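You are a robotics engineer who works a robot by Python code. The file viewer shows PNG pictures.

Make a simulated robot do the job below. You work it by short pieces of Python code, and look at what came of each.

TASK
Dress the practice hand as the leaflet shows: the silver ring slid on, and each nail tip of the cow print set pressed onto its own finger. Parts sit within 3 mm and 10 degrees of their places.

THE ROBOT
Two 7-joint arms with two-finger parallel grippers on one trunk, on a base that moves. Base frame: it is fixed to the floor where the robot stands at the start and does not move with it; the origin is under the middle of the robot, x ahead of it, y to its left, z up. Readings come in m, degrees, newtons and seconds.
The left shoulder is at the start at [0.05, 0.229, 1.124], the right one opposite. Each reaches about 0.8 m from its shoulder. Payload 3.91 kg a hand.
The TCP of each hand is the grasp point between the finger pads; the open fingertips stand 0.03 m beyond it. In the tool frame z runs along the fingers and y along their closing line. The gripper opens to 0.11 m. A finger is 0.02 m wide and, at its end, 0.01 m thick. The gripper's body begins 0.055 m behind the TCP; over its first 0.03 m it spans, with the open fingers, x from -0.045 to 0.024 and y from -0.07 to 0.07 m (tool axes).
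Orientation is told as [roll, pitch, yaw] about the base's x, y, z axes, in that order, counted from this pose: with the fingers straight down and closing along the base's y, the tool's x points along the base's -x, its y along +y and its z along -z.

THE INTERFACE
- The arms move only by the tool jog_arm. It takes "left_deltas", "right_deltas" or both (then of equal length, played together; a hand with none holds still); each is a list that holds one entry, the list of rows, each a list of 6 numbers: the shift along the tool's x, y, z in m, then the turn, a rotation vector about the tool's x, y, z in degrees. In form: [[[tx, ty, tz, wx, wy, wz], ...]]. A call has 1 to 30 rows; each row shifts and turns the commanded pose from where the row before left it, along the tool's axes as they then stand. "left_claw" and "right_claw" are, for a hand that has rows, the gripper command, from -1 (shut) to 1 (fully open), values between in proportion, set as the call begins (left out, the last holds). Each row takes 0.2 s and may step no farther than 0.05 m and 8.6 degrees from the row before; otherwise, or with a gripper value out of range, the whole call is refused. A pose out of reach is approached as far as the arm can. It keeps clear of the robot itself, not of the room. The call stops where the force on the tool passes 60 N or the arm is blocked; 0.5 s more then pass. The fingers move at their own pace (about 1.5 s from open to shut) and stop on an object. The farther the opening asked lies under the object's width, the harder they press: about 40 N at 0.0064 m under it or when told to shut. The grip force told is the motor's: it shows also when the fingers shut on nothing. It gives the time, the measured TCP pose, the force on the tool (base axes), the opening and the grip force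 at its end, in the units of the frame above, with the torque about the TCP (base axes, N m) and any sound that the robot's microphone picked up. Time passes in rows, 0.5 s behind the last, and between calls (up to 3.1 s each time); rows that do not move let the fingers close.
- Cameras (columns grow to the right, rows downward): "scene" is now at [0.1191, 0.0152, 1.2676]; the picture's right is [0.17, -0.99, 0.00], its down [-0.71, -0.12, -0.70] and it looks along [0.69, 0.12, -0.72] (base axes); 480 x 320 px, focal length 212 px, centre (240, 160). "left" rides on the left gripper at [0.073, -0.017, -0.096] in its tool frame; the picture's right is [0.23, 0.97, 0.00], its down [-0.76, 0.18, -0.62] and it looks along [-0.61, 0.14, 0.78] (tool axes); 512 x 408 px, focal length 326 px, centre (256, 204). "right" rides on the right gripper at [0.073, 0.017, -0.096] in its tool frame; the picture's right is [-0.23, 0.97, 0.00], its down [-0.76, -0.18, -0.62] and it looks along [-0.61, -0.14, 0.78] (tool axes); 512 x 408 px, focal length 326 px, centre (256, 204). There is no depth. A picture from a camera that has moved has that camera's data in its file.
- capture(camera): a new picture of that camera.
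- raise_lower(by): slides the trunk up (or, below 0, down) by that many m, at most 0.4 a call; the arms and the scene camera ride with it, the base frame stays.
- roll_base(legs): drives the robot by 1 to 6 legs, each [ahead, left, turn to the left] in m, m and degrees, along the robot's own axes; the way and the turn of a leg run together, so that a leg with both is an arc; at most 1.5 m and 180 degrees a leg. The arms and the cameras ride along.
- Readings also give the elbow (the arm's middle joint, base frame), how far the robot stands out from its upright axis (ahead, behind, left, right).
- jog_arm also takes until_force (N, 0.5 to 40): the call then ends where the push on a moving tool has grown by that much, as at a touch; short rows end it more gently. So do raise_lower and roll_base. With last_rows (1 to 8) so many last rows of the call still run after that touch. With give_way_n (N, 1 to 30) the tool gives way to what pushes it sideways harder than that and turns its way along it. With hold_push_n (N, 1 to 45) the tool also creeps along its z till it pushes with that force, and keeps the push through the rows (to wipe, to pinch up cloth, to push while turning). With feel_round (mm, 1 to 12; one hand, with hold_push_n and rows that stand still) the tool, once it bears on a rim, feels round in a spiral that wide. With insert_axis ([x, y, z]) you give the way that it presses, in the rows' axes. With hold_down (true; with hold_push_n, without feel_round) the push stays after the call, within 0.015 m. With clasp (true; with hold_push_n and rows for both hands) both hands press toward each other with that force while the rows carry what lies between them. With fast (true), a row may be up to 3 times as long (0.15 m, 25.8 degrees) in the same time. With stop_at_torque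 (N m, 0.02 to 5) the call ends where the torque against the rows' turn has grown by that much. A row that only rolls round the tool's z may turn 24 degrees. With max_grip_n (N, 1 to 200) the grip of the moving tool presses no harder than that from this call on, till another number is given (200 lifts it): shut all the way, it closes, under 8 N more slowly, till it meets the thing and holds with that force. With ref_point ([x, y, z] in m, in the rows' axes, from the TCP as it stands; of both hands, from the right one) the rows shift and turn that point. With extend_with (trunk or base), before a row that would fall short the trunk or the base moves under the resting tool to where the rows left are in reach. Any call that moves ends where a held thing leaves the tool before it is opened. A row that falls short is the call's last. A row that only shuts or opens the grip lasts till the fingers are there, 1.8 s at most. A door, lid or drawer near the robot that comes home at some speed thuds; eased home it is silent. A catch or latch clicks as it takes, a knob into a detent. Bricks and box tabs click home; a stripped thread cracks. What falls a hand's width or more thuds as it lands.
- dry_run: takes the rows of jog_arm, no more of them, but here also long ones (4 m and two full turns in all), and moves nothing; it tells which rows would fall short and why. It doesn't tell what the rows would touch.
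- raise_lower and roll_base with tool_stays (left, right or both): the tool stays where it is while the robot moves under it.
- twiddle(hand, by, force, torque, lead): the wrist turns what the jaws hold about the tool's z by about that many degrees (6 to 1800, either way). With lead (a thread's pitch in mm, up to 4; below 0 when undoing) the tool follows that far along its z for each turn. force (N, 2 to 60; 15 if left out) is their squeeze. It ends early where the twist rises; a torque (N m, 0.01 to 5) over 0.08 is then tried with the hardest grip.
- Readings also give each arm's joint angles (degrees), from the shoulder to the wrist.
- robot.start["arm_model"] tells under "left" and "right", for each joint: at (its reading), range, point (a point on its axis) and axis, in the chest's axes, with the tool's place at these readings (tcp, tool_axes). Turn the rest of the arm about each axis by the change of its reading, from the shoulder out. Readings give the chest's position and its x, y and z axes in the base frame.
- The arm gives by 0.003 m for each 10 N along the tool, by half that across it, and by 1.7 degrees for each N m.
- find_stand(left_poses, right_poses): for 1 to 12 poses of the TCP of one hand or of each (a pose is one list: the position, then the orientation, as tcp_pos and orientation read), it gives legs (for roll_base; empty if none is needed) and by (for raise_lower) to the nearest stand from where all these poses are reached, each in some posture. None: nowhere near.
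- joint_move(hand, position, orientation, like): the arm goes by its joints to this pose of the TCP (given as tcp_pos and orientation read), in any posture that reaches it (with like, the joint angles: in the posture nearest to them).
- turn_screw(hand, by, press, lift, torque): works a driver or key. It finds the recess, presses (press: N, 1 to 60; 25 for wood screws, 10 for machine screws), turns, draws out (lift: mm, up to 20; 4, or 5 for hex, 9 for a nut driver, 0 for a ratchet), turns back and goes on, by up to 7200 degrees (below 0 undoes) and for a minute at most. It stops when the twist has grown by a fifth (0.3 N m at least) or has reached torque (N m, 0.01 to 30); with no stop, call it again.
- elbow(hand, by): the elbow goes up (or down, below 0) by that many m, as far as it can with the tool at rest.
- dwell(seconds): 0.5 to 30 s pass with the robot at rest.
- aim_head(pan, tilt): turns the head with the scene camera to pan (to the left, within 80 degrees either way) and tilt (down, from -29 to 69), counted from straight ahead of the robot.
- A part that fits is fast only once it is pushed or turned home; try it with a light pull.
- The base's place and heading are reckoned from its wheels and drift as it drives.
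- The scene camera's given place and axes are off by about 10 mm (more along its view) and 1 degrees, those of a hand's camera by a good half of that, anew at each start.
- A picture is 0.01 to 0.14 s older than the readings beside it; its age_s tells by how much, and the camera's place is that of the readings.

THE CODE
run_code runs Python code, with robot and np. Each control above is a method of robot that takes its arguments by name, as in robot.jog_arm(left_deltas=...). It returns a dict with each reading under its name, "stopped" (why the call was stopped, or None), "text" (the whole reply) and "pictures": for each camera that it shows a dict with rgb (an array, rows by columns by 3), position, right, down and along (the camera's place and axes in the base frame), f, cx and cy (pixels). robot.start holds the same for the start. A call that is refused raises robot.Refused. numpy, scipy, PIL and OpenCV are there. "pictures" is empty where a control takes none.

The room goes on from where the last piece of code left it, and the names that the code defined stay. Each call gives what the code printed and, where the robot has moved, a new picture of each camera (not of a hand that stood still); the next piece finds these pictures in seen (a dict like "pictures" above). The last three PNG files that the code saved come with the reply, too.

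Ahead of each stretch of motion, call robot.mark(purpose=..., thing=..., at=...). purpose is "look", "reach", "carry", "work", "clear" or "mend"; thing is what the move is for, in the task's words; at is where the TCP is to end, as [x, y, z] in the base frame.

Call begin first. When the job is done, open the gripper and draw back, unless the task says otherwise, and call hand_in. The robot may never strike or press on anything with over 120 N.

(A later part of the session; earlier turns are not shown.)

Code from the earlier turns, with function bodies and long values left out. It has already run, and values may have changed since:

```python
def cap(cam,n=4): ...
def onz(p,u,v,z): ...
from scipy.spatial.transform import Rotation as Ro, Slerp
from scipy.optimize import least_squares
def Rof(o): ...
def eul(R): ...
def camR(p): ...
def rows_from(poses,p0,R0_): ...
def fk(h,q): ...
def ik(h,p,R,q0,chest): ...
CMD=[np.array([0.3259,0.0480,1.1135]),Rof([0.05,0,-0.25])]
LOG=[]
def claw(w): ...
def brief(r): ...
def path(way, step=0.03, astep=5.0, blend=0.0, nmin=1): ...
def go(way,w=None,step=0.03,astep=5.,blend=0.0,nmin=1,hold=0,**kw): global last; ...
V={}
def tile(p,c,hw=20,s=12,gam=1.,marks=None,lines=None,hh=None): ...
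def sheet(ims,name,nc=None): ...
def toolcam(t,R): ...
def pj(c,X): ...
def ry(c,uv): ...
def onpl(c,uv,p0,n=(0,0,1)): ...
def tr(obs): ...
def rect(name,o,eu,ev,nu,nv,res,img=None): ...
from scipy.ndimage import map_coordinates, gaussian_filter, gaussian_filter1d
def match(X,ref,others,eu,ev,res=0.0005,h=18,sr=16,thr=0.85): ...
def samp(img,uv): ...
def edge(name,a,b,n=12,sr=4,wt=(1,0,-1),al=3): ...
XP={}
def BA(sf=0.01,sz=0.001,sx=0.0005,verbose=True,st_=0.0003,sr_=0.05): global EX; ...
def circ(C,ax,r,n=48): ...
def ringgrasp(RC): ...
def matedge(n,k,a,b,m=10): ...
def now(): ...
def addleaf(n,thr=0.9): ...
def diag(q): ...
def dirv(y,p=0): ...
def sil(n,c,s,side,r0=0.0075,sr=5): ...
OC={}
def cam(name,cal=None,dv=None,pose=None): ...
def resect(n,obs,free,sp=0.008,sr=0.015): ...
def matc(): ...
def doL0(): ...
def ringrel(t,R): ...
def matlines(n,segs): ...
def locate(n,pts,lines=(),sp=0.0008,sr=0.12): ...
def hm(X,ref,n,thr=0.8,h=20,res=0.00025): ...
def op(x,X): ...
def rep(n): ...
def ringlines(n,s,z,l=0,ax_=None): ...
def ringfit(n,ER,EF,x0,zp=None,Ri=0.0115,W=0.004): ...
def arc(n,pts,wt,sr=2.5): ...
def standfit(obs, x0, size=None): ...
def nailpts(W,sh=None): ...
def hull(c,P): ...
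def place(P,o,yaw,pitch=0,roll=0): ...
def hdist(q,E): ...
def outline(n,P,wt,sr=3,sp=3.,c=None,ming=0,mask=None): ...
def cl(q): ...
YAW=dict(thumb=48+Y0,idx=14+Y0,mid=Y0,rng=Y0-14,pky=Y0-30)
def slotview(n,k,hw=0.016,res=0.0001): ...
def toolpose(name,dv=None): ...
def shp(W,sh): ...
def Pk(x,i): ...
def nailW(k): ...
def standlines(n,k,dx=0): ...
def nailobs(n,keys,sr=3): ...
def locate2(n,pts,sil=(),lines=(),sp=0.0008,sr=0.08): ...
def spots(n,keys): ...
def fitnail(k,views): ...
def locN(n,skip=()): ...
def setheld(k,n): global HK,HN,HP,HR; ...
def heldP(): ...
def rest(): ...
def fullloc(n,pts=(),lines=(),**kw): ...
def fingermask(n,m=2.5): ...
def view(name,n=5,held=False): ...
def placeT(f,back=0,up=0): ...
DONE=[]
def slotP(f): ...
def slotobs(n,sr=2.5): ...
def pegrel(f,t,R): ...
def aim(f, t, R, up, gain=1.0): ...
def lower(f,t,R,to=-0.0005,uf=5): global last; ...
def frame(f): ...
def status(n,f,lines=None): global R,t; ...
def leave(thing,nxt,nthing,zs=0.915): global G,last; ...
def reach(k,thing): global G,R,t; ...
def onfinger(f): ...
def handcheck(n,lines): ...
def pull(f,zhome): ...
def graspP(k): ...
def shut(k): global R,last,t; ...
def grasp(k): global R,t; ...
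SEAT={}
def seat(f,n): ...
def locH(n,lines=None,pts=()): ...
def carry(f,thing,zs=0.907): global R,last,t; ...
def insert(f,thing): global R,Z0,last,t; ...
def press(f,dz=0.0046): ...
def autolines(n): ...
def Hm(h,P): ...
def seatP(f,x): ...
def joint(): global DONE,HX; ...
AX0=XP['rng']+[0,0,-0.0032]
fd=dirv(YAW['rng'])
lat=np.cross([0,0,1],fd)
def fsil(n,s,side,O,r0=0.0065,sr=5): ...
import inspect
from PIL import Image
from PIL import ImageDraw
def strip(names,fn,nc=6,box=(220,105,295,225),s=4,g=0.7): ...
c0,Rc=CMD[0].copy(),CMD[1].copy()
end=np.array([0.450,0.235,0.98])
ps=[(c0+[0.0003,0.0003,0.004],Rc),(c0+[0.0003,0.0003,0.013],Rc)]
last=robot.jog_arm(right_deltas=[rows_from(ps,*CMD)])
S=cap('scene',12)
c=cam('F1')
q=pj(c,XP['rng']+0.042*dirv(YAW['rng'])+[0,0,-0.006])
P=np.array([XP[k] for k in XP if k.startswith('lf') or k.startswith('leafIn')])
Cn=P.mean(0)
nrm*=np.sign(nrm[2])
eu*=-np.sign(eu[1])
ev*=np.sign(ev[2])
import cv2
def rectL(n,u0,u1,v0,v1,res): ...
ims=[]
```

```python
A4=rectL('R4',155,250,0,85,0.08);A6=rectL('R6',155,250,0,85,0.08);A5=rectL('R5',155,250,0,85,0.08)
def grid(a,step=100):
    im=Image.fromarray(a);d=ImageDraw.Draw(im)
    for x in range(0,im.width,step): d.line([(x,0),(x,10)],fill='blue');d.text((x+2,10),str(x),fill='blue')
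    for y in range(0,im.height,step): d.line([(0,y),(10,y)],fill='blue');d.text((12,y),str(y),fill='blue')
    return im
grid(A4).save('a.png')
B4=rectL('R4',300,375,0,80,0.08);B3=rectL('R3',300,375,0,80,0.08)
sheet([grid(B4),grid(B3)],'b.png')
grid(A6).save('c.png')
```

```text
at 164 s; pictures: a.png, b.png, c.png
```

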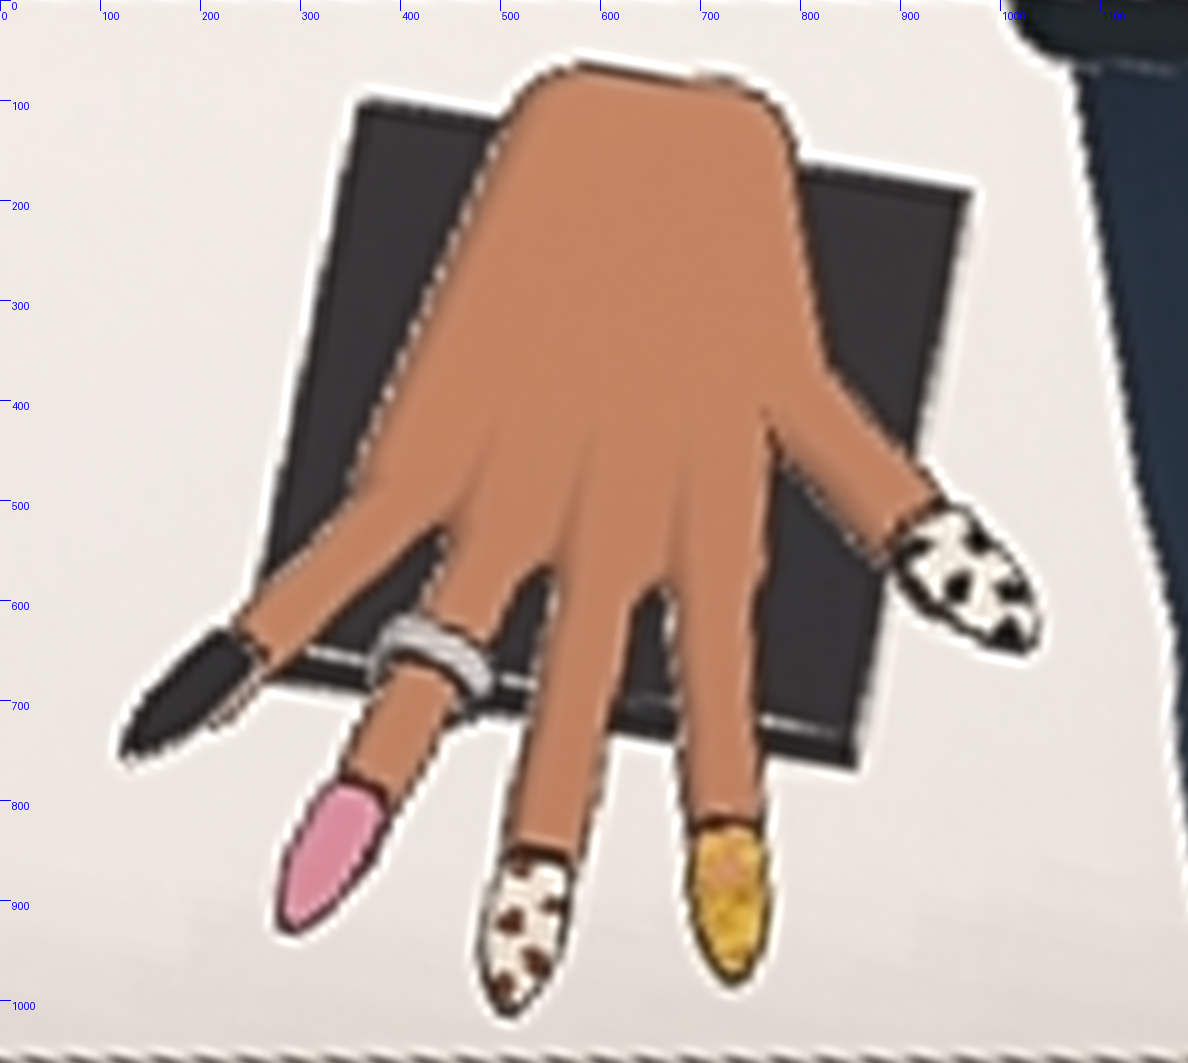

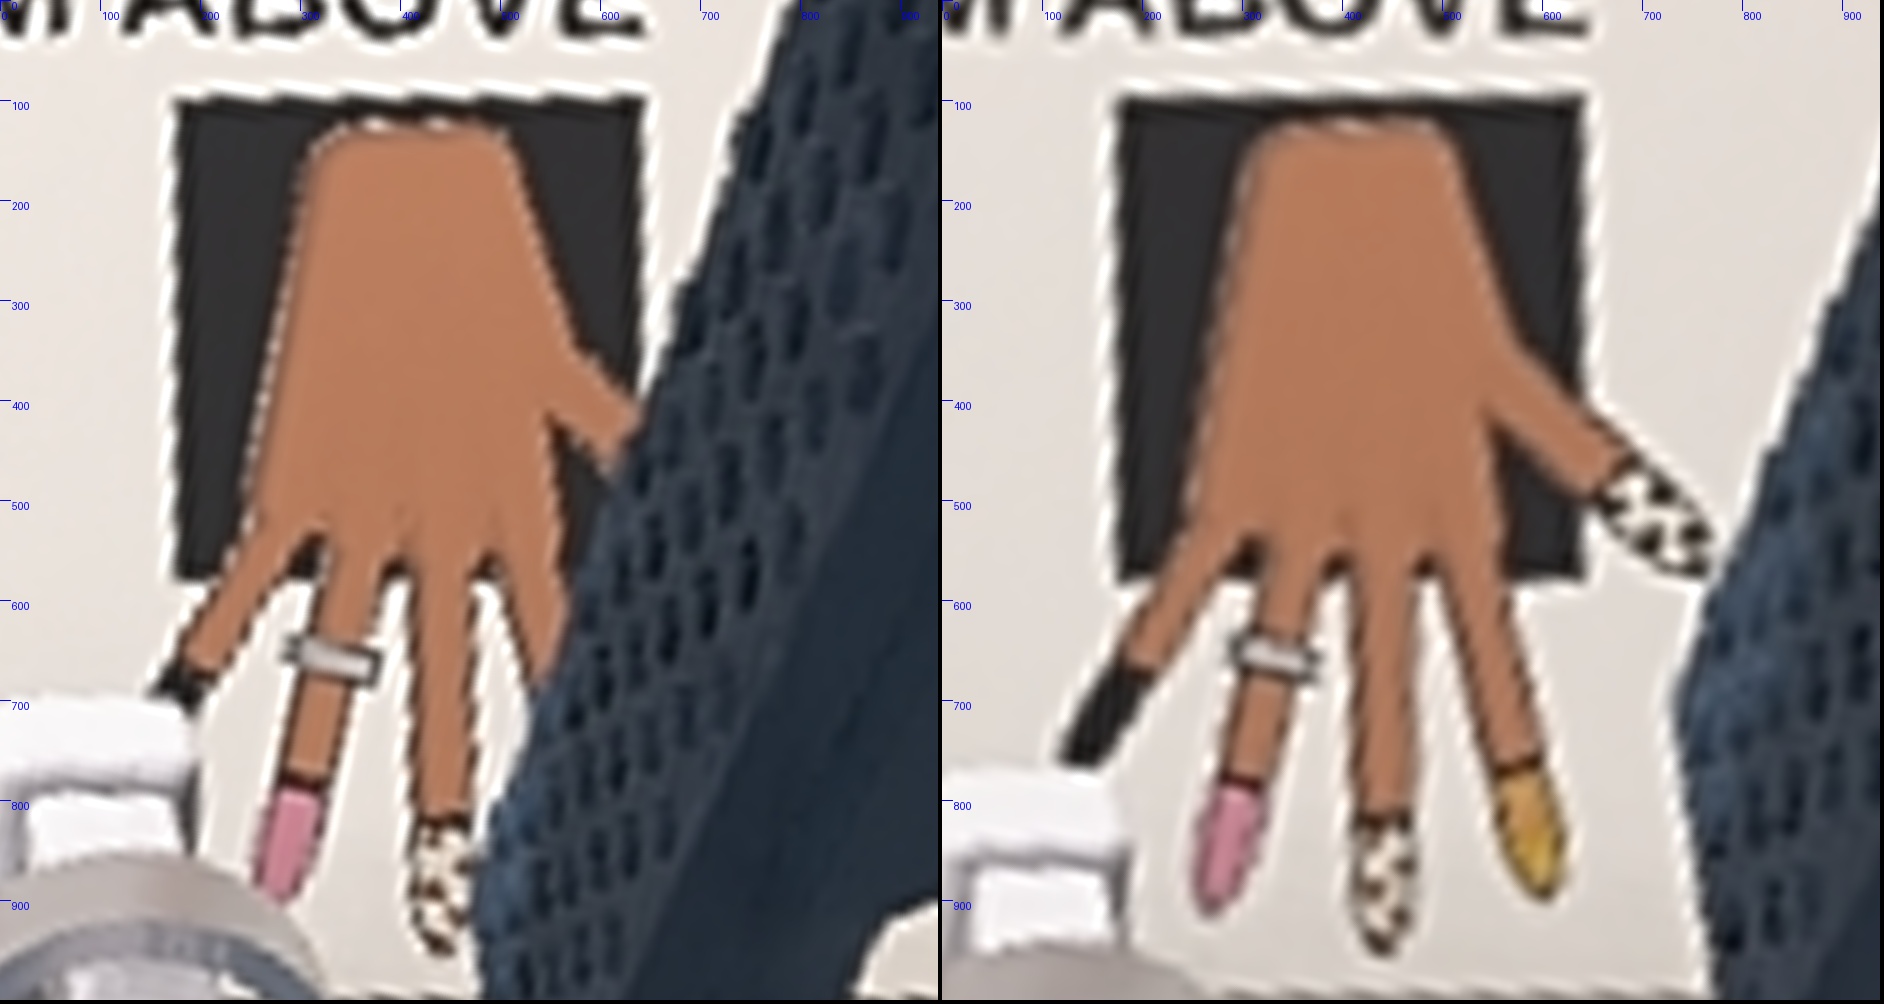

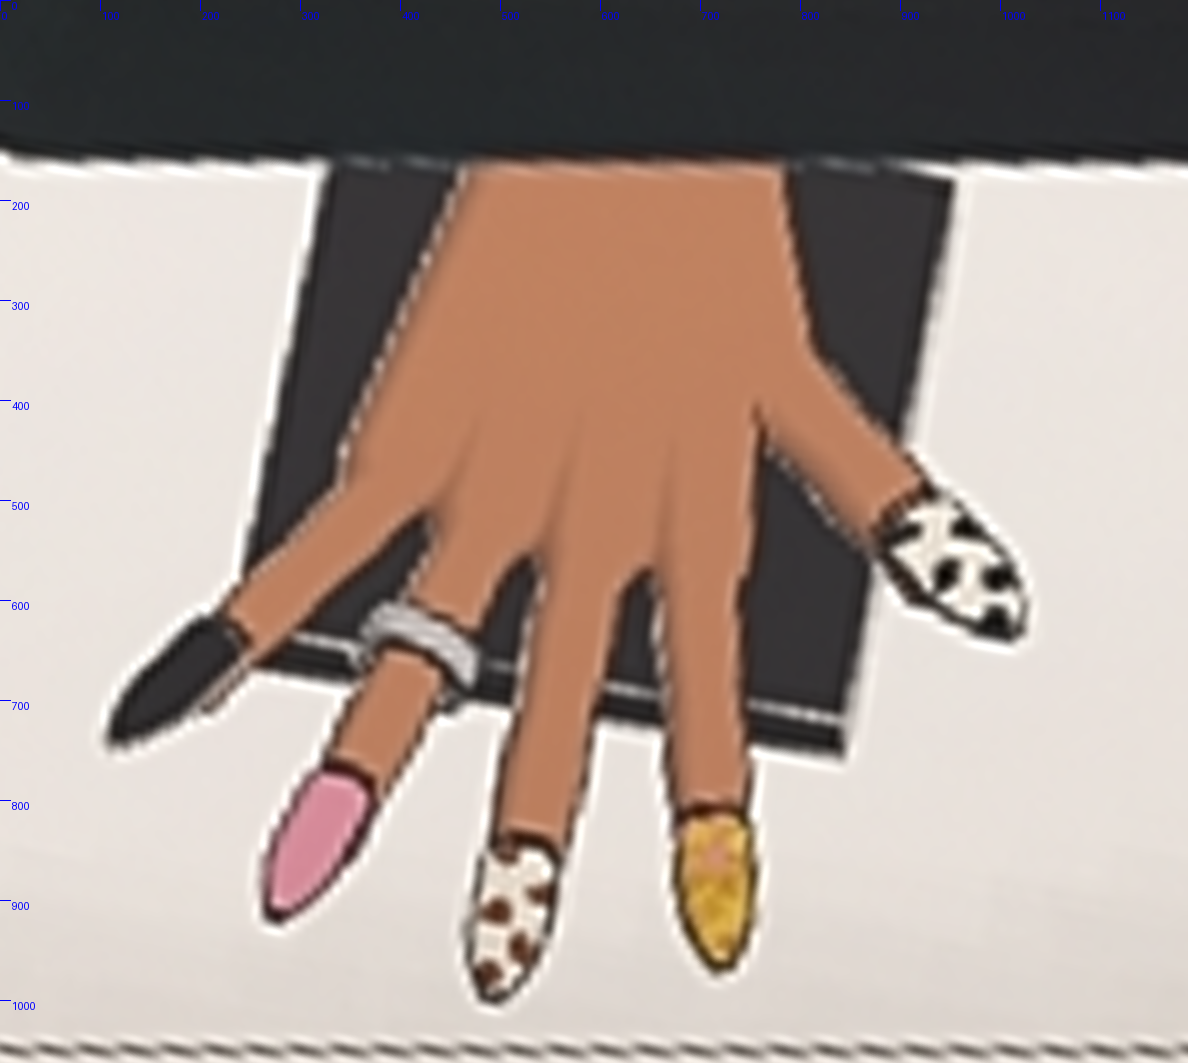

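```python
for f in SEAT: print(f,(frame(f)@(SEAT[f].mean(0)-onfinger(f).mean(0))*1000).round(2))
Cg=AX0+fd*0.043+[0,0,-0.00155]
ns=['R20','R21','T16','L_idx','D_idx','L_mid','D_mid','D_rng','W1','F1']
sheet([tile(V[n],pj(cam(n),Cg),26 if n!='R20' else 36,7 if n!='R20' else 5,0.7,lines=ringlines(n,43,-1.55)) for n in ns],'a.png',5)
```

```text
idx [-0.3   0.22  0.37]
mid [-0.24  0.21  0.37]
rng [-0.66 -0.01  0.39]
thumb [ 0.2  -0.39  0.56]
at 164 s; pictures: a.png
```

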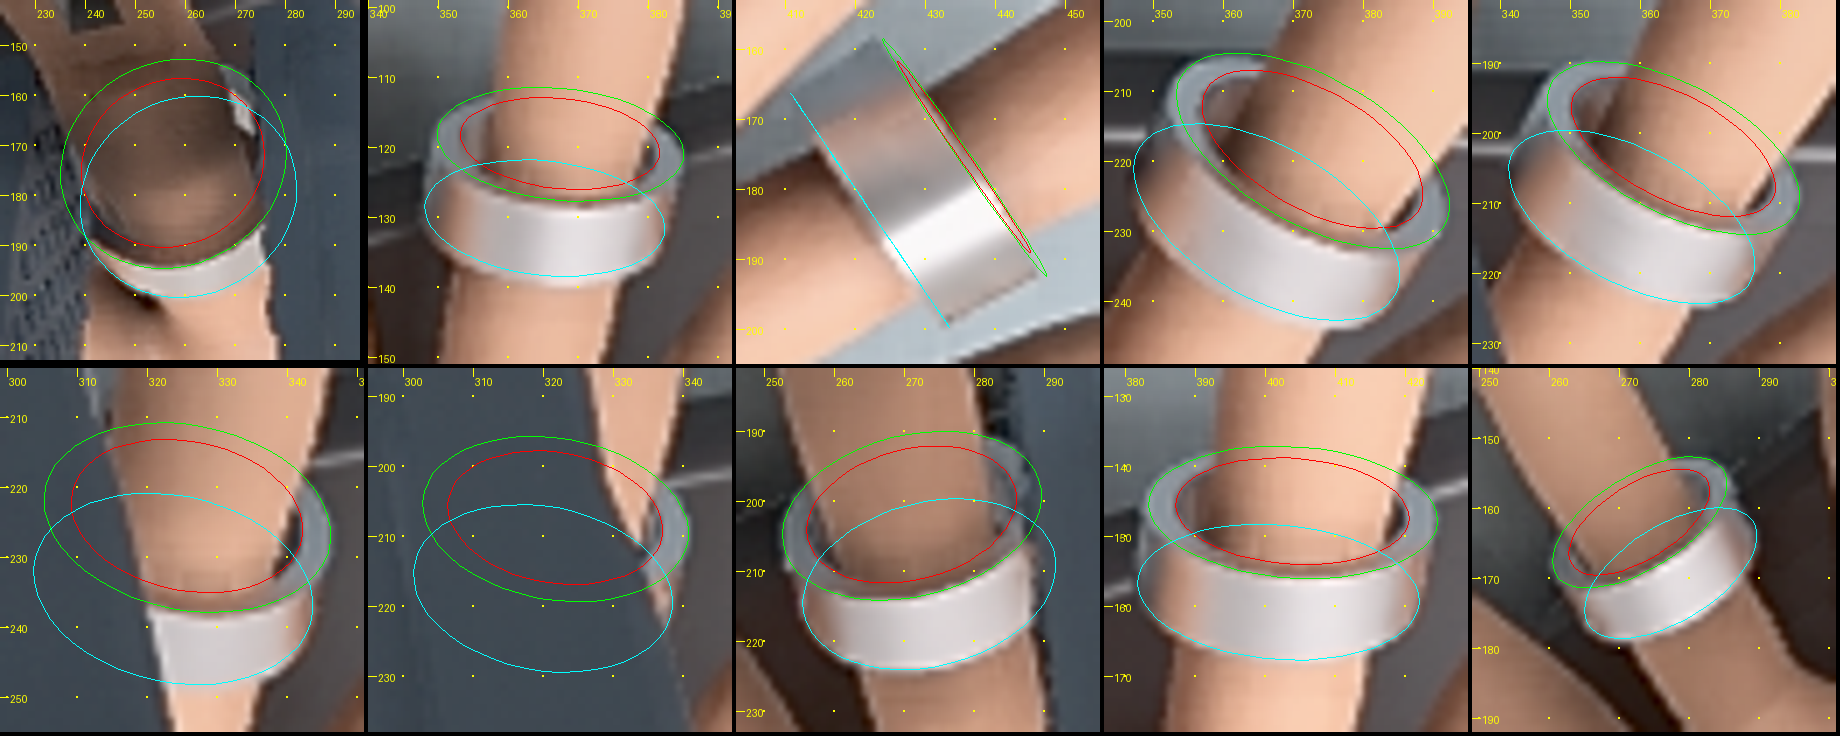

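```python
from scipy.ndimage import map_coordinates as mc
from scipy.spatial import ConvexHull
Fm=frame('mid');O0=XP['rng']
def orth(x,P):
    sc,az,el,u0,v0,sh,an=x[:7];Q=(P-O0)@Fm.T*1000
    a=np.radians(az);e=np.radians(el);fw=Q[:,0]*np.cos(a)+Q[:,1]*np.sin(a);rt=Q[:,0]*np.sin(a)-Q[:,1]*np.cos(a)
    up=fw*np.sin(e)+Q[:,2]*np.cos(e)
    return np.c_[u0+sc*(rt+sh*up),v0-sc*up*(1+an)]
def darkpts(img,q,sr=12,sp=7,ok=None,closed=True):
    if closed: q=np.r_[q,q[:1]]
    s=np.r_[0,np.cumsum(np.linalg.norm(np.diff(q,axis=0),axis=1))];at=lambda t:np.array([np.interp(t%s[-1] if closed else t,s,q[:,k]) for k in (0,1)]);ss=np.arange(-sr,sr+.1,.25);out=[]
    for t_ in np.arange(0,s[-1],sp):
        p=at(t_);T=at(t_+4)-at(t_-4);T/=np.linalg.norm(T);N=np.array([T[1],-T[0]])
        if ok and not ok(p): continue
        X=p+ss[:,None,None]*N+np.array([-4,0,4])[None,:,None]*T
        pr=gaussian_filter1d(mc(img,[X[...,1],X[...,0]],order=1).mean(1),6);i=pr.argmin()
        if 3<i<len(ss)-4 and min(pr[:i].max(),pr[i:].max())-pr[i]>25: out.append(p+ss[i]*N)
    return np.array(out).reshape(-1,2)
def H2(q): return q[ConvexHull(q).vertices]
def ringarc(s,z,o,amp):
    th=np.radians(np.linspace(-amp,amp,60))[:,None];return AX0+fd*(s+o)/1000+[0,0,z/1000]+0.0115*(np.sin(th)*lat+np.cos(th)*np.array([0,0,1]))
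def ldist(q,E):
    T=np.gradient(q,axis=0);T/=np.linalg.norm(T,axis=1,keepdims=True);i=np.linalg.norm(q[None]-E[:,None],axis=2).argmin(1);d=E-q[i];return d[:,0]*T[i,1]-d[:,1]*T[i,0]
def fitleaf(A,x0,fs,top,ok=None,z=0):
    img=A[...,0].astype(float);x=np.array(x0,float)
    for it in range(4):
        ob={f:darkpts(img,H2(orth(x,onfinger(f))),sr=[20,14,11,10][it],ok=ok) for f in fs}
        if it>0: ro=[darkpts(img,orth(x,ringarc(x[7],z,sg*x[8],28)),sr=11,sp=4,closed=False) for sg in (-1,1)]
        else: ro=[]
        def f_(y):
            r=[(hdist(orth(y,onfinger(f)),E)-y[9])/2.5 for f,E in ob.items() if len(E)]
            r+=[ldist(orth(y,ringarc(y[7],z,sg*y[8],60)),E)/2.5 for sg,E in zip((-1,1),ro) if len(E)]
            return np.concatenate(r+[[y[5]/0.005,y[6]/0.005,(y[2]-90)/0.01 if top else 0,(y[7]-41.5)/20,(y[8]-4)/5]])
        s=least_squares(f_,x,loss='soft_l1');x=s.x
    im=Image.fromarray(A);d=ImageDraw.Draw(im)
    for f in YAW: q=H2(orth(x,onfinger(f)));d.line([tuple(p) for p in np.r_[q,q[:1]]],fill=(0,255,0))
    for o in (-4,4): d.line([tuple(p) for p in orth(x,ringarc(x[7],z,o,180))],fill=(0,255,0))
    for o in (-4,4): d.line([tuple(p) for p in orth(x,ringarc(43.3,-1.55,o,180))],fill=(255,0,0))
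    for E in list(ob.values())+ro:
        for p in E: d.point(tuple(p),fill=(0,255,255))
    print(x.round(3),'rms',(np.sqrt((s.fun**2).mean())*2.5).round(2),[len(E) for E in ro]);return x,im
fs=['thumb','idx','mid','rng']
x4,i4=fitleaf(A4,[5.2,10,65,348,835,0,0,41.5,4,0],fs,False)
x5,i5=fitleaf(A5,x4+[0,0,0,-8,-8,0,0,0,0,0],fs,False)
x6,i6=fitleaf(A6,x4+[0,0,0,-15,-14,0,0,0,0,0],fs,False)
y3,j3=fitleaf(B3,[3.87,0,90,294,812,0,0,41.5,4,0],fs,True)
B2=rectL('R2',300,375,0,80,0.08);y2,j2=fitleaf(B2,y3,fs,True)
y4,j4=fitleaf(B4,y3,['mid','rng'],True,ok=lambda p:p[1]<885 or p[0]>400)
i4.save('a.png');sheet([j3,j4],'b.png');i6.save('c.png')
```

```text
[  5.13    9.788  59.026 344.665 826.709   0.004   0.001  40.701   4.43   -0.45 ] rms 1.68 [14, 8]
[  5.118   9.842  59.625 344.803 826.469   0.005   0.001  40.436   4.405  -0.45 ] rms 1.6 [14, 11]
[  5.135   9.86   59.169 330.691 813.58    0.003   0.001  40.701   4.551  -0.606] rms 1.6 [13, 12]
[  3.829  -0.136  90.    291.958 810.728  -0.      0.005  40.805   4.043  -0.368] rms 1.2 [11, 0]
[  3.84    0.324  90.    288.973 807.042   0.     -0.     41.5     4.     -0.41 ] rms 0.75 [0, 0]
[  3.775   0.676  90.    296.225 811.488   0.001   0.001  40.992   4.436  -0.792] rms 1.13 [10, 7]
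at 164 s; pictures: a.png, b.png, c.png
```

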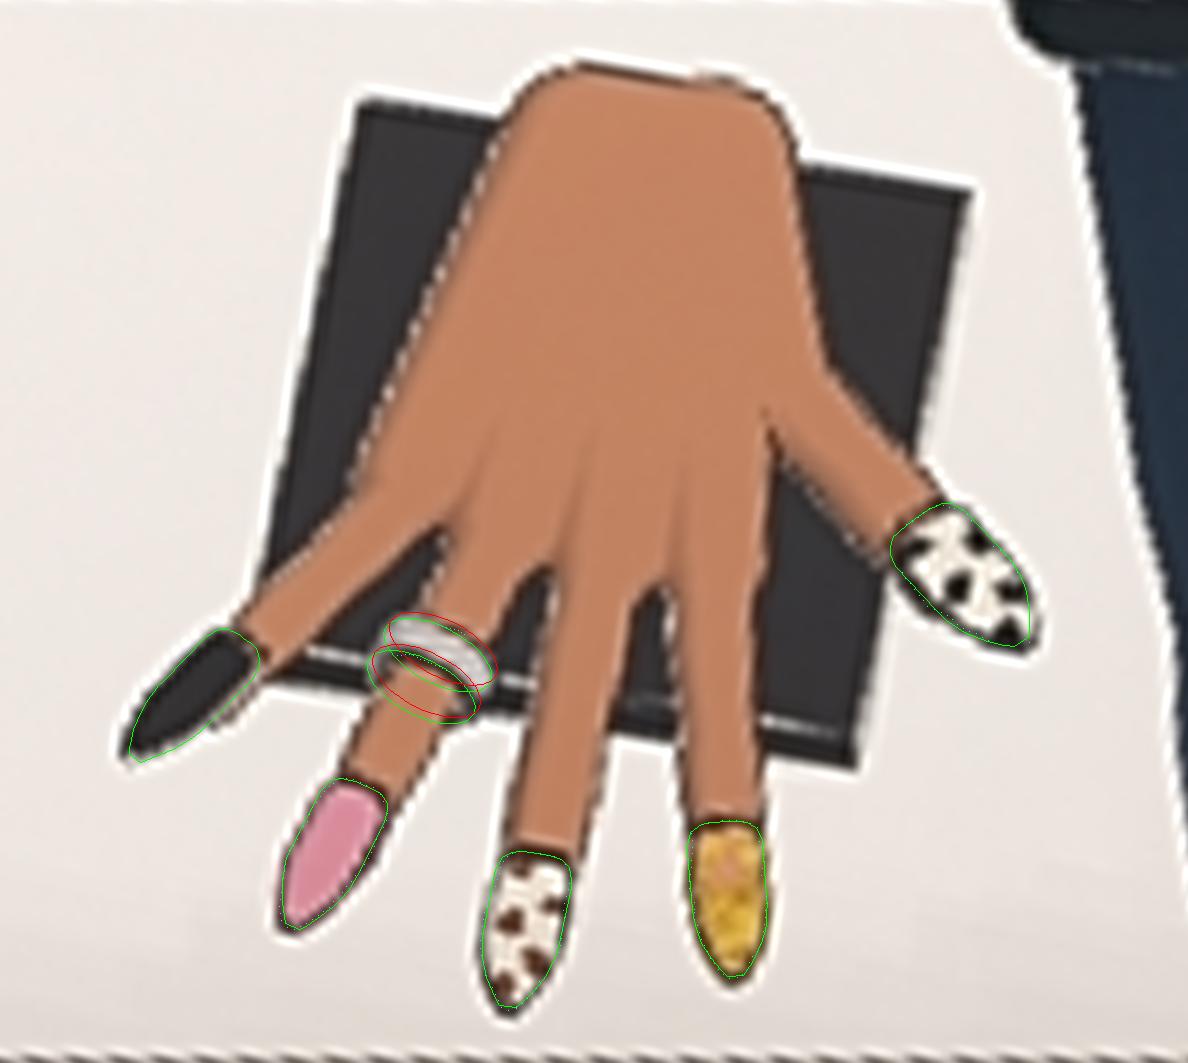

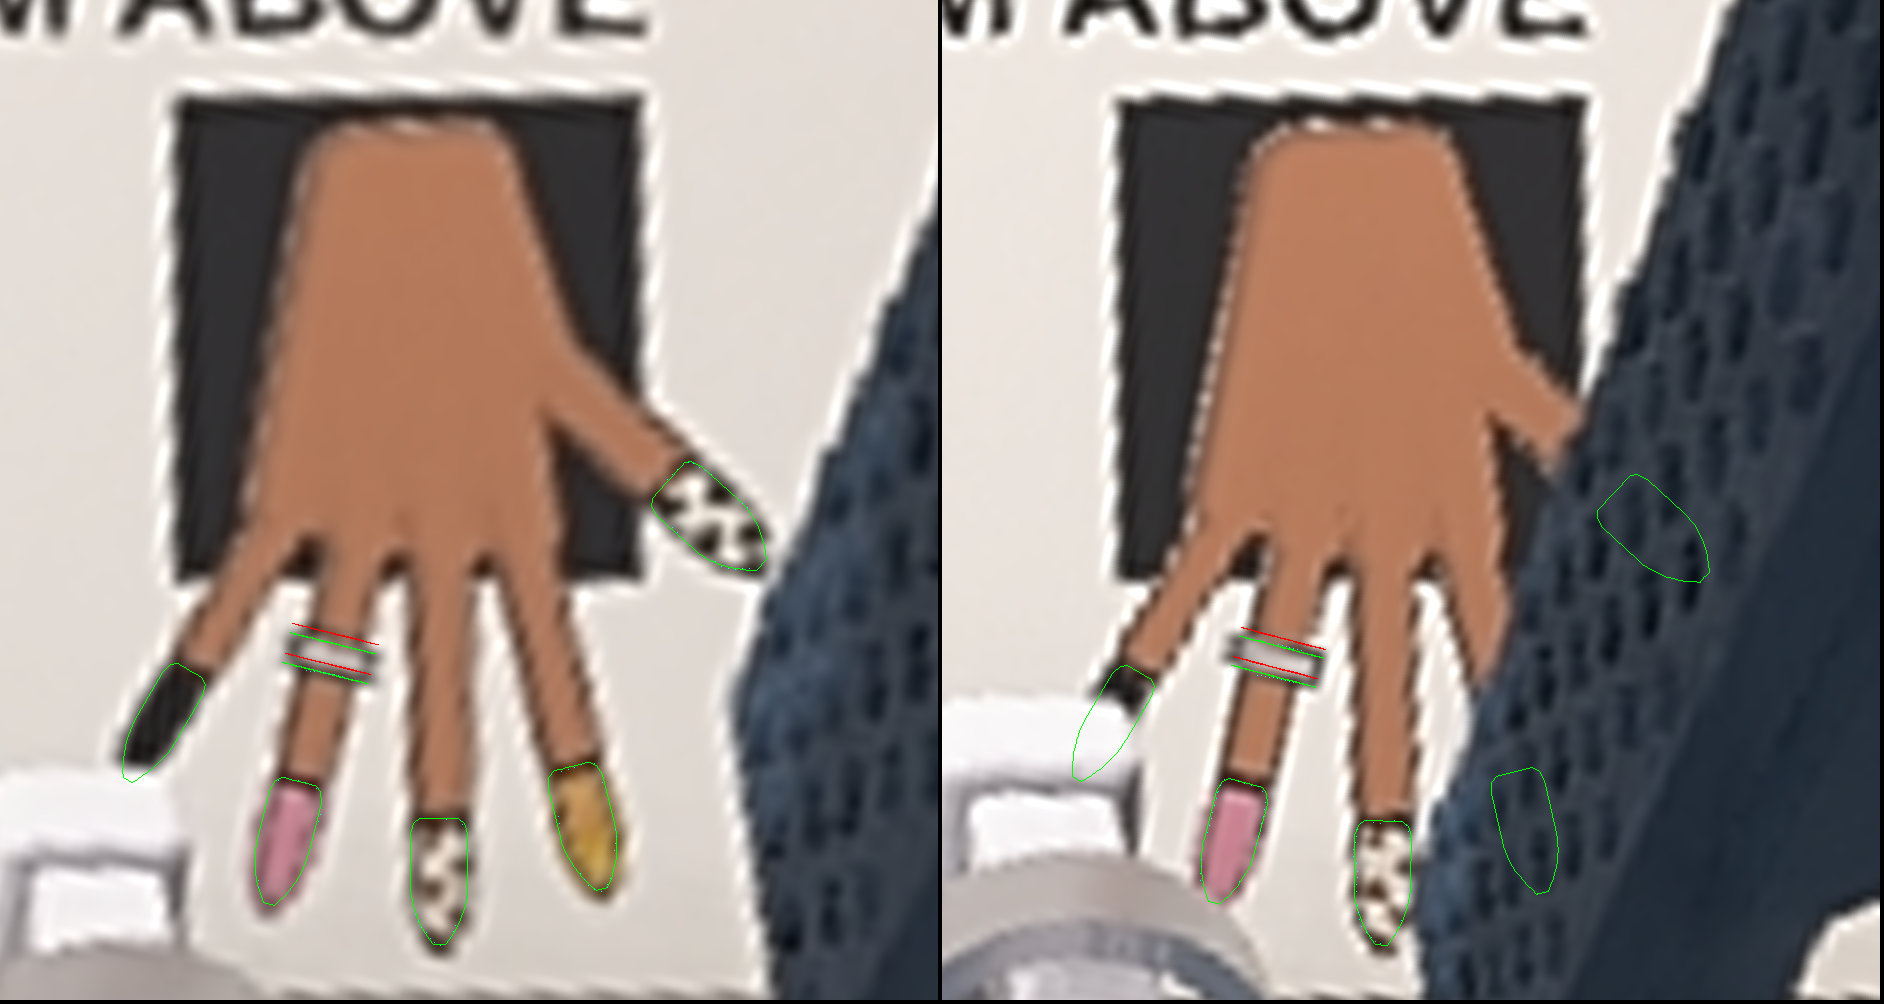

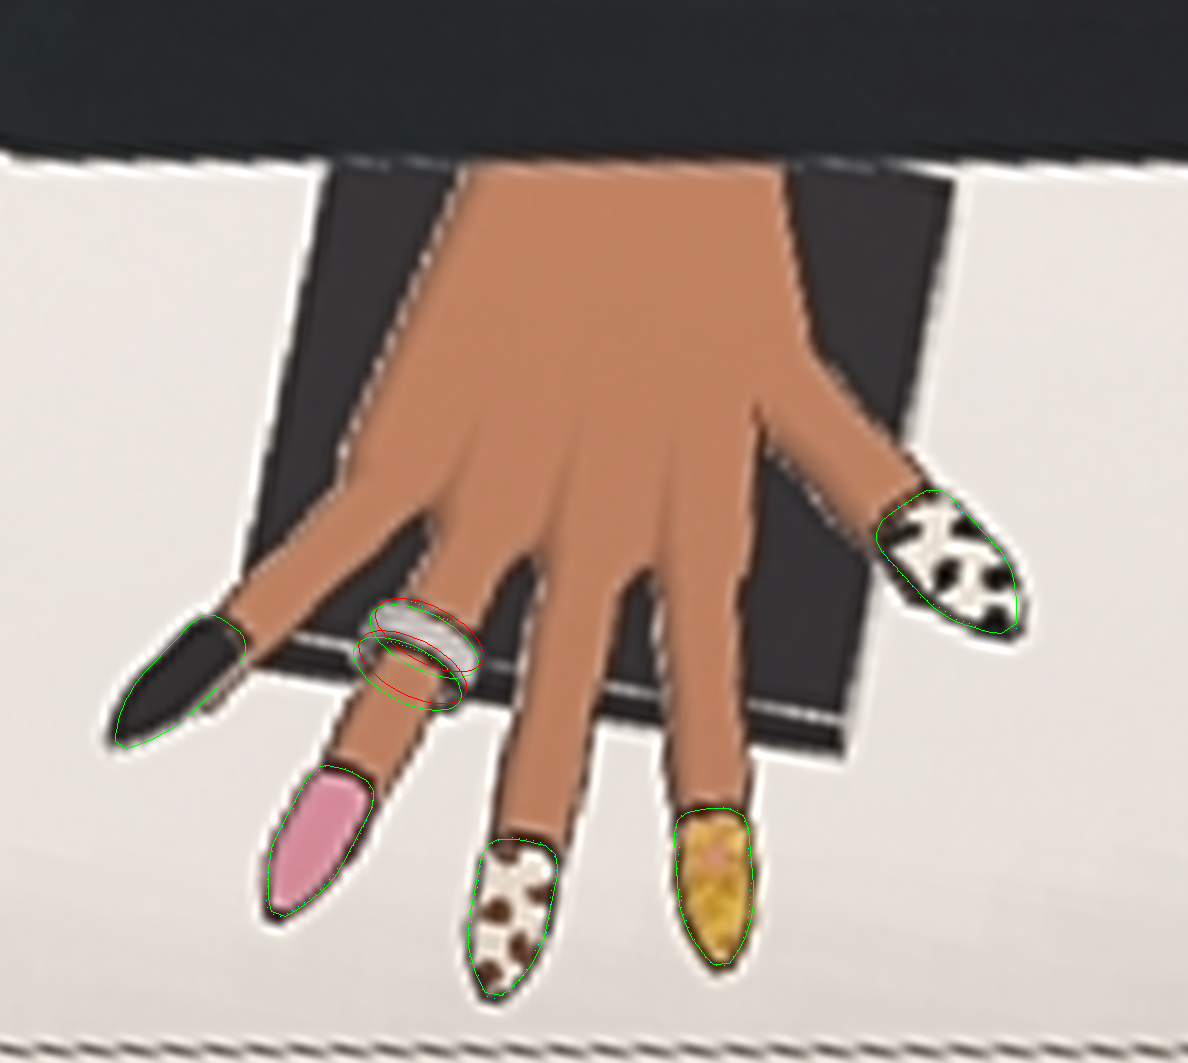

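```python
seat('pky','F1')
Rr=Rof([0,0,-13.0])
hov=AX0+fd*0.0515+[0.0005,0,0.00995+0.030+0.0035+0.0008]
robot.mark(purpose='mend',thing='silver ring',at=hov.tolist())
go([(hov+[0,0,0.02],Rr),(hov,Rr)],w=0,step=0.011,blend=1.0)
view('M1');t,R=locH('M1')
Fg=frame('rng');print('tool rel axis',(Fg@(t-AX0)*1000).round(2),eul(R))
sheet([tile(V['M1'],(250,140),45,9,0.7,lines=ringlines('M1',43.1,-1.55))],'a.png')
```

```text
seat pky [-0.158  -0.2695] 35
t 167.4 stop None | tcp [0.5113, 0.2028, 0.8969] [-0.3, 0.1, -13.0] F [-0.3, 0.0, 0.2] T [0.02, 0.0, -0.01] open 0.0001 gf 28.5
    {"right joints allow a turn about the tool's z of": [270.0, -70.0]}
   cmd [0.5126 0.2016 0.8979] [  0.   0. -13.]
loc [ 0.51 -0.21 -0.42] [-0.01 -0.04  0.09] sd [0.12 0.1  0.15] pts [] n [30, 34, 24, 20, 36, 3]
slot rms []
tool rel axis [51.83 -1.13 43.  ] [ -0.2604   0.0212 -12.8551]
at 167 s; pictures: scene, right, a.png
```

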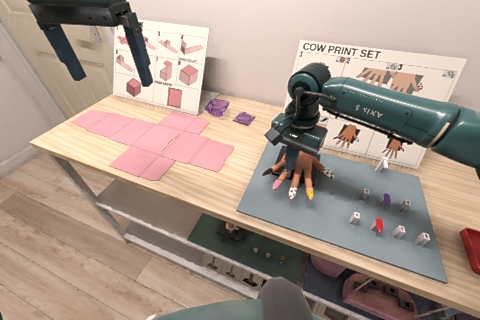

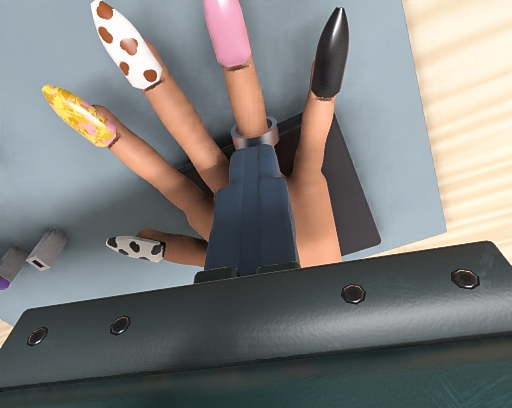

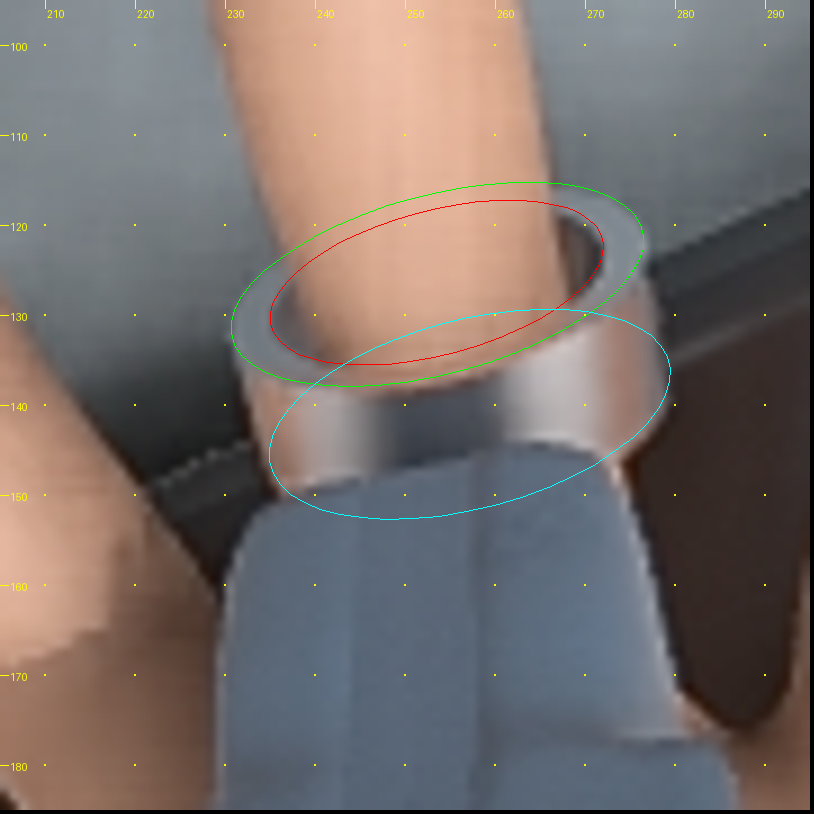

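```python
tgt=CMD[0]+0.0004*lat+[0,0,-0.0052]
robot.mark(purpose='mend',thing='silver ring',at=tgt.tolist())
go([(tgt,CMD[1])],step=0.002,hold=2)
def ringstat(n,ss):
    global t,R
    view(n);t,R=locH(n);print('tool rel axis',(Fg@(t-AX0)*1000).round(2),eul(R).round(2),'F',(Fg@np.array(last.get('right_mean force',last['right_contact_force']))).round(1),'T',(Fg@np.array(last['right_ft_torque'])).round(2))
    q=pj(cam(n),AX0+fd*0.042)
    sheet([tile(V[n],q,32,9,0.7,lines=ringlines(n,s,-1.55)) for s in ss],'a.png')
ringstat('M2',[41,42.2,43.4])
```

```text
t 168.7 stop None | tcp [0.5106, 0.203, 0.8941] [-0.2, 0.1, -13.0] F [0.6, -0.8, 3.0] T [-0.01, 0.0, -0.02] open 0.0001 gf 28.6
    {'left_mean force': [-0.22, 0.25, 0.06], 'right_mean force': [0.65, -0.19, 2.52], "right joints allow a turn about the tool's z of": [270.0, -70.0]}
   cmd [0.5127 0.202  0.8927] [  0.   0. -13.]
loc [0.53 0.34 0.19] [-0.1  -0.06  0.07] sd [0.12 0.1  0.16] pts [] n [30, 36, 26, 20, 36]
slot rms []
tool rel axis [51.03 -0.2  39.73] [ -0.2   -0.01 -12.87] F [ 0.7 -0.   2.5] T [-0.01 -0.   -0.02]
at 169 s; pictures: scene, right, a.png
```

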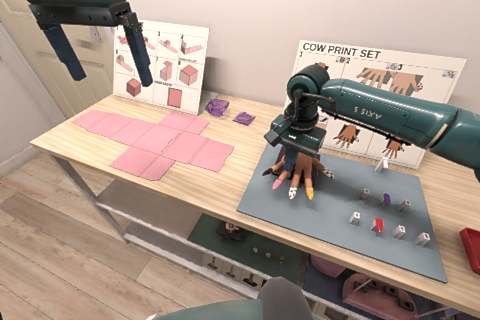

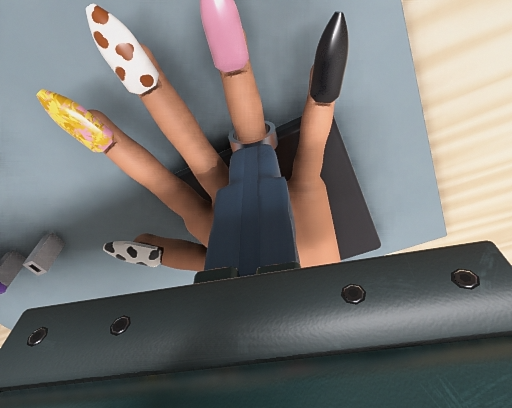

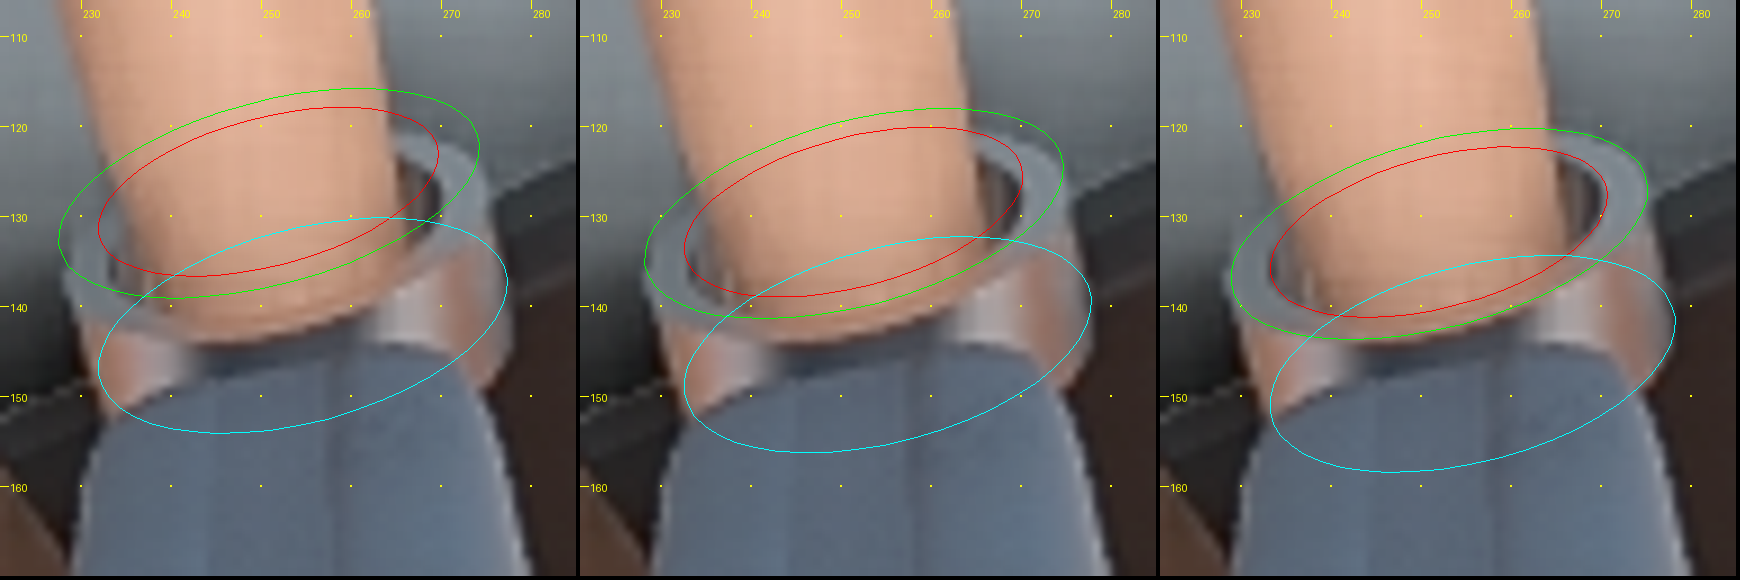

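```python
tgt=CMD[0]-0.0032*fd+[0,0,-0.0002]
robot.mark(purpose='mend',thing='silver ring',at=tgt.tolist())
go([(tgt,CMD[1])],step=0.0012,hold=2)
ringstat('M3',[40,41.2,42.4])
```

```text
t 170.0 stop None | tcp [0.5108, 0.2037, 0.8925] [-0.1, -0.1, -13.0] F [1.2, -0.7, 3.4] T [-0.02, -0.01, 0.01] open 0.0001 gf 29.1
    {'left_mean force': [0.31, -0.45, -0.01], 'right_mean force': [1.41, -0.77, 4.7], "right joints allow a turn about the tool's z of": [270.0, -80.0]}
   cmd [0.5096 0.2027 0.8925] [  0.   0. -13.]
loc [-0.   -0.56 -0.06] [-0.05 -0.05  0.08] sd [0.11 0.09 0.15] pts [] n [31, 36, 28, 20, 36]
slot rms []
tool rel axis [49.59 -0.28 39.67] [ -0.18  -0.14 -12.87] F [ 1.5 -0.4  4.7] T [-0.02 -0.01  0.01]
at 170 s; pictures: scene, a.png
```

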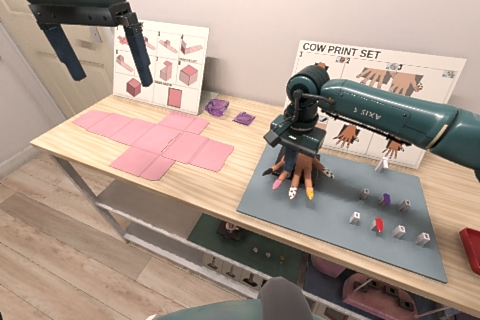

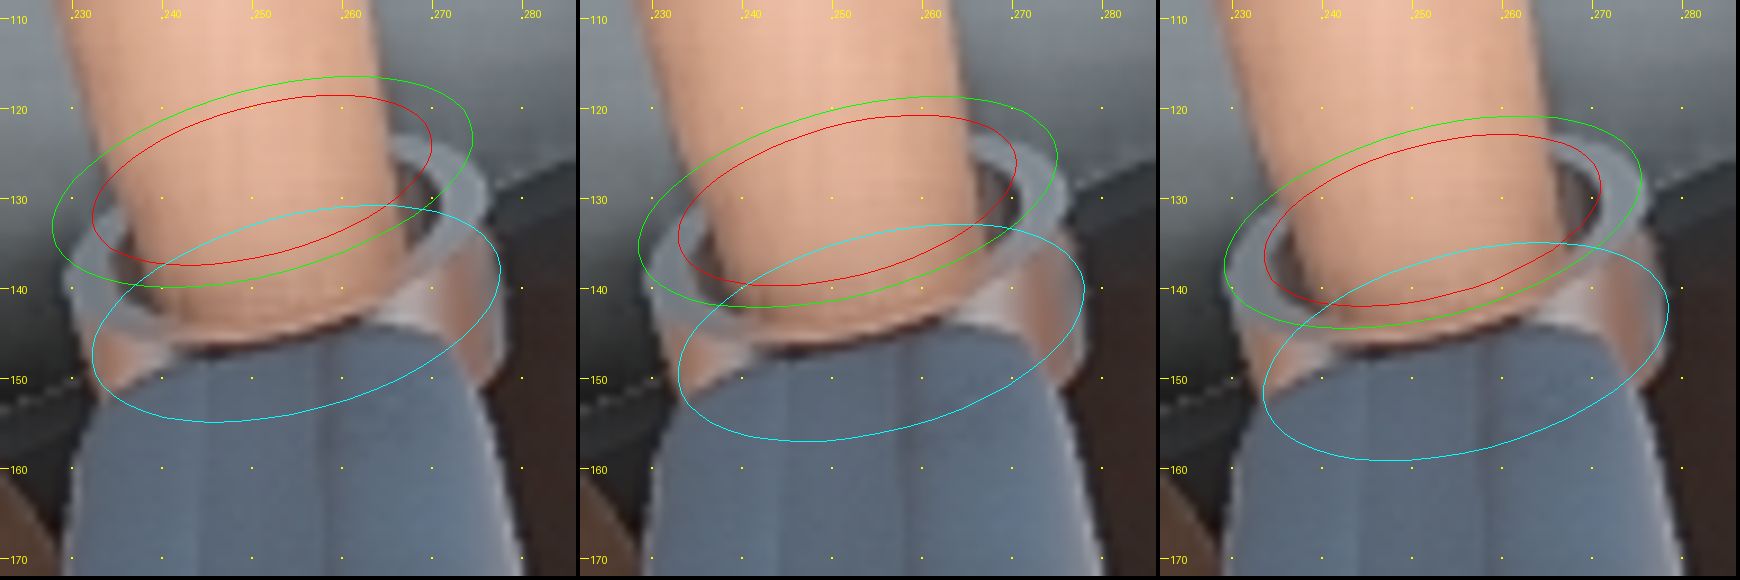

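```python
Rl=Ro.from_rotvec(-np.radians(13)*lat).as_matrix()@Rr
print(Fg@Rl[:,2],eul(Rl))
assert (Fg@Rl[:,2])[0]>0.2
Et=np.array([0.010,0,0.030])
def poseE(s,z,R_): return AX0+fd*s/1000+0.0004*lat+[0,0,z/1000]-R_@Et+np.array([0.0003,0,0.0010]),R_
Rh=Slerp([0,1],Ro.from_matrix([Rr,Rl]))
way=[poseE(39.8,13,Rh(0.1).as_matrix()),poseE(49.6,13,Rl),poseE(49.6,8.6,Rl)]
print(robot.dry_run(right_deltas=[rows_from(way,*CMD)])['text'][:300])
robot.mark(purpose='mend',thing='silver ring',at=way[-1][0].tolist())
go(way,step=0.003,astep=2.5,blend=0.4,hold=2)
ringstat('M4',[41,42.2,43.4]);print('edge',(Fg@(t+R@Et-AX0)*1000).round(2))
```

```text
[ 0.225   0.     -0.9744] [ -0.0496 -12.9999 -12.9943]
every row is in reach
t 172.5 stop None | tcp [0.5124, 0.2017, 0.8934] [0.0, -12.8, -12.8] F [-0.2, 0.1, -0.3] T [0.02, 0.02, 0.01] open 0.0001 gf 28.9
    {'left_mean force': [-0.12, -0.09, -0.02], 'right_mean force': [-0.28, 0.1, -0.14], "right joints allow a turn about the tool's z of": [270.0, -90.0]}
   cmd [0.5135 0.2018 0.8948] [ -0.05 -13.   -12.99]
loc [ 0.32  0.4  -0.46] [-0.01 -0.05 -0.03] sd [0.11 0.09 0.13] pts [] n [33, 37, 24, 16, 34]
slot rms []
tool rel axis [52.23 -0.19 40.26] [ -0.05 -12.85 -12.86] F [-0.3  0.  -0.1] T [0.01 0.02 0.01]
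edge [49.15 -0.24  8.79]
at 173 s; pictures: scene, right, a.png
```

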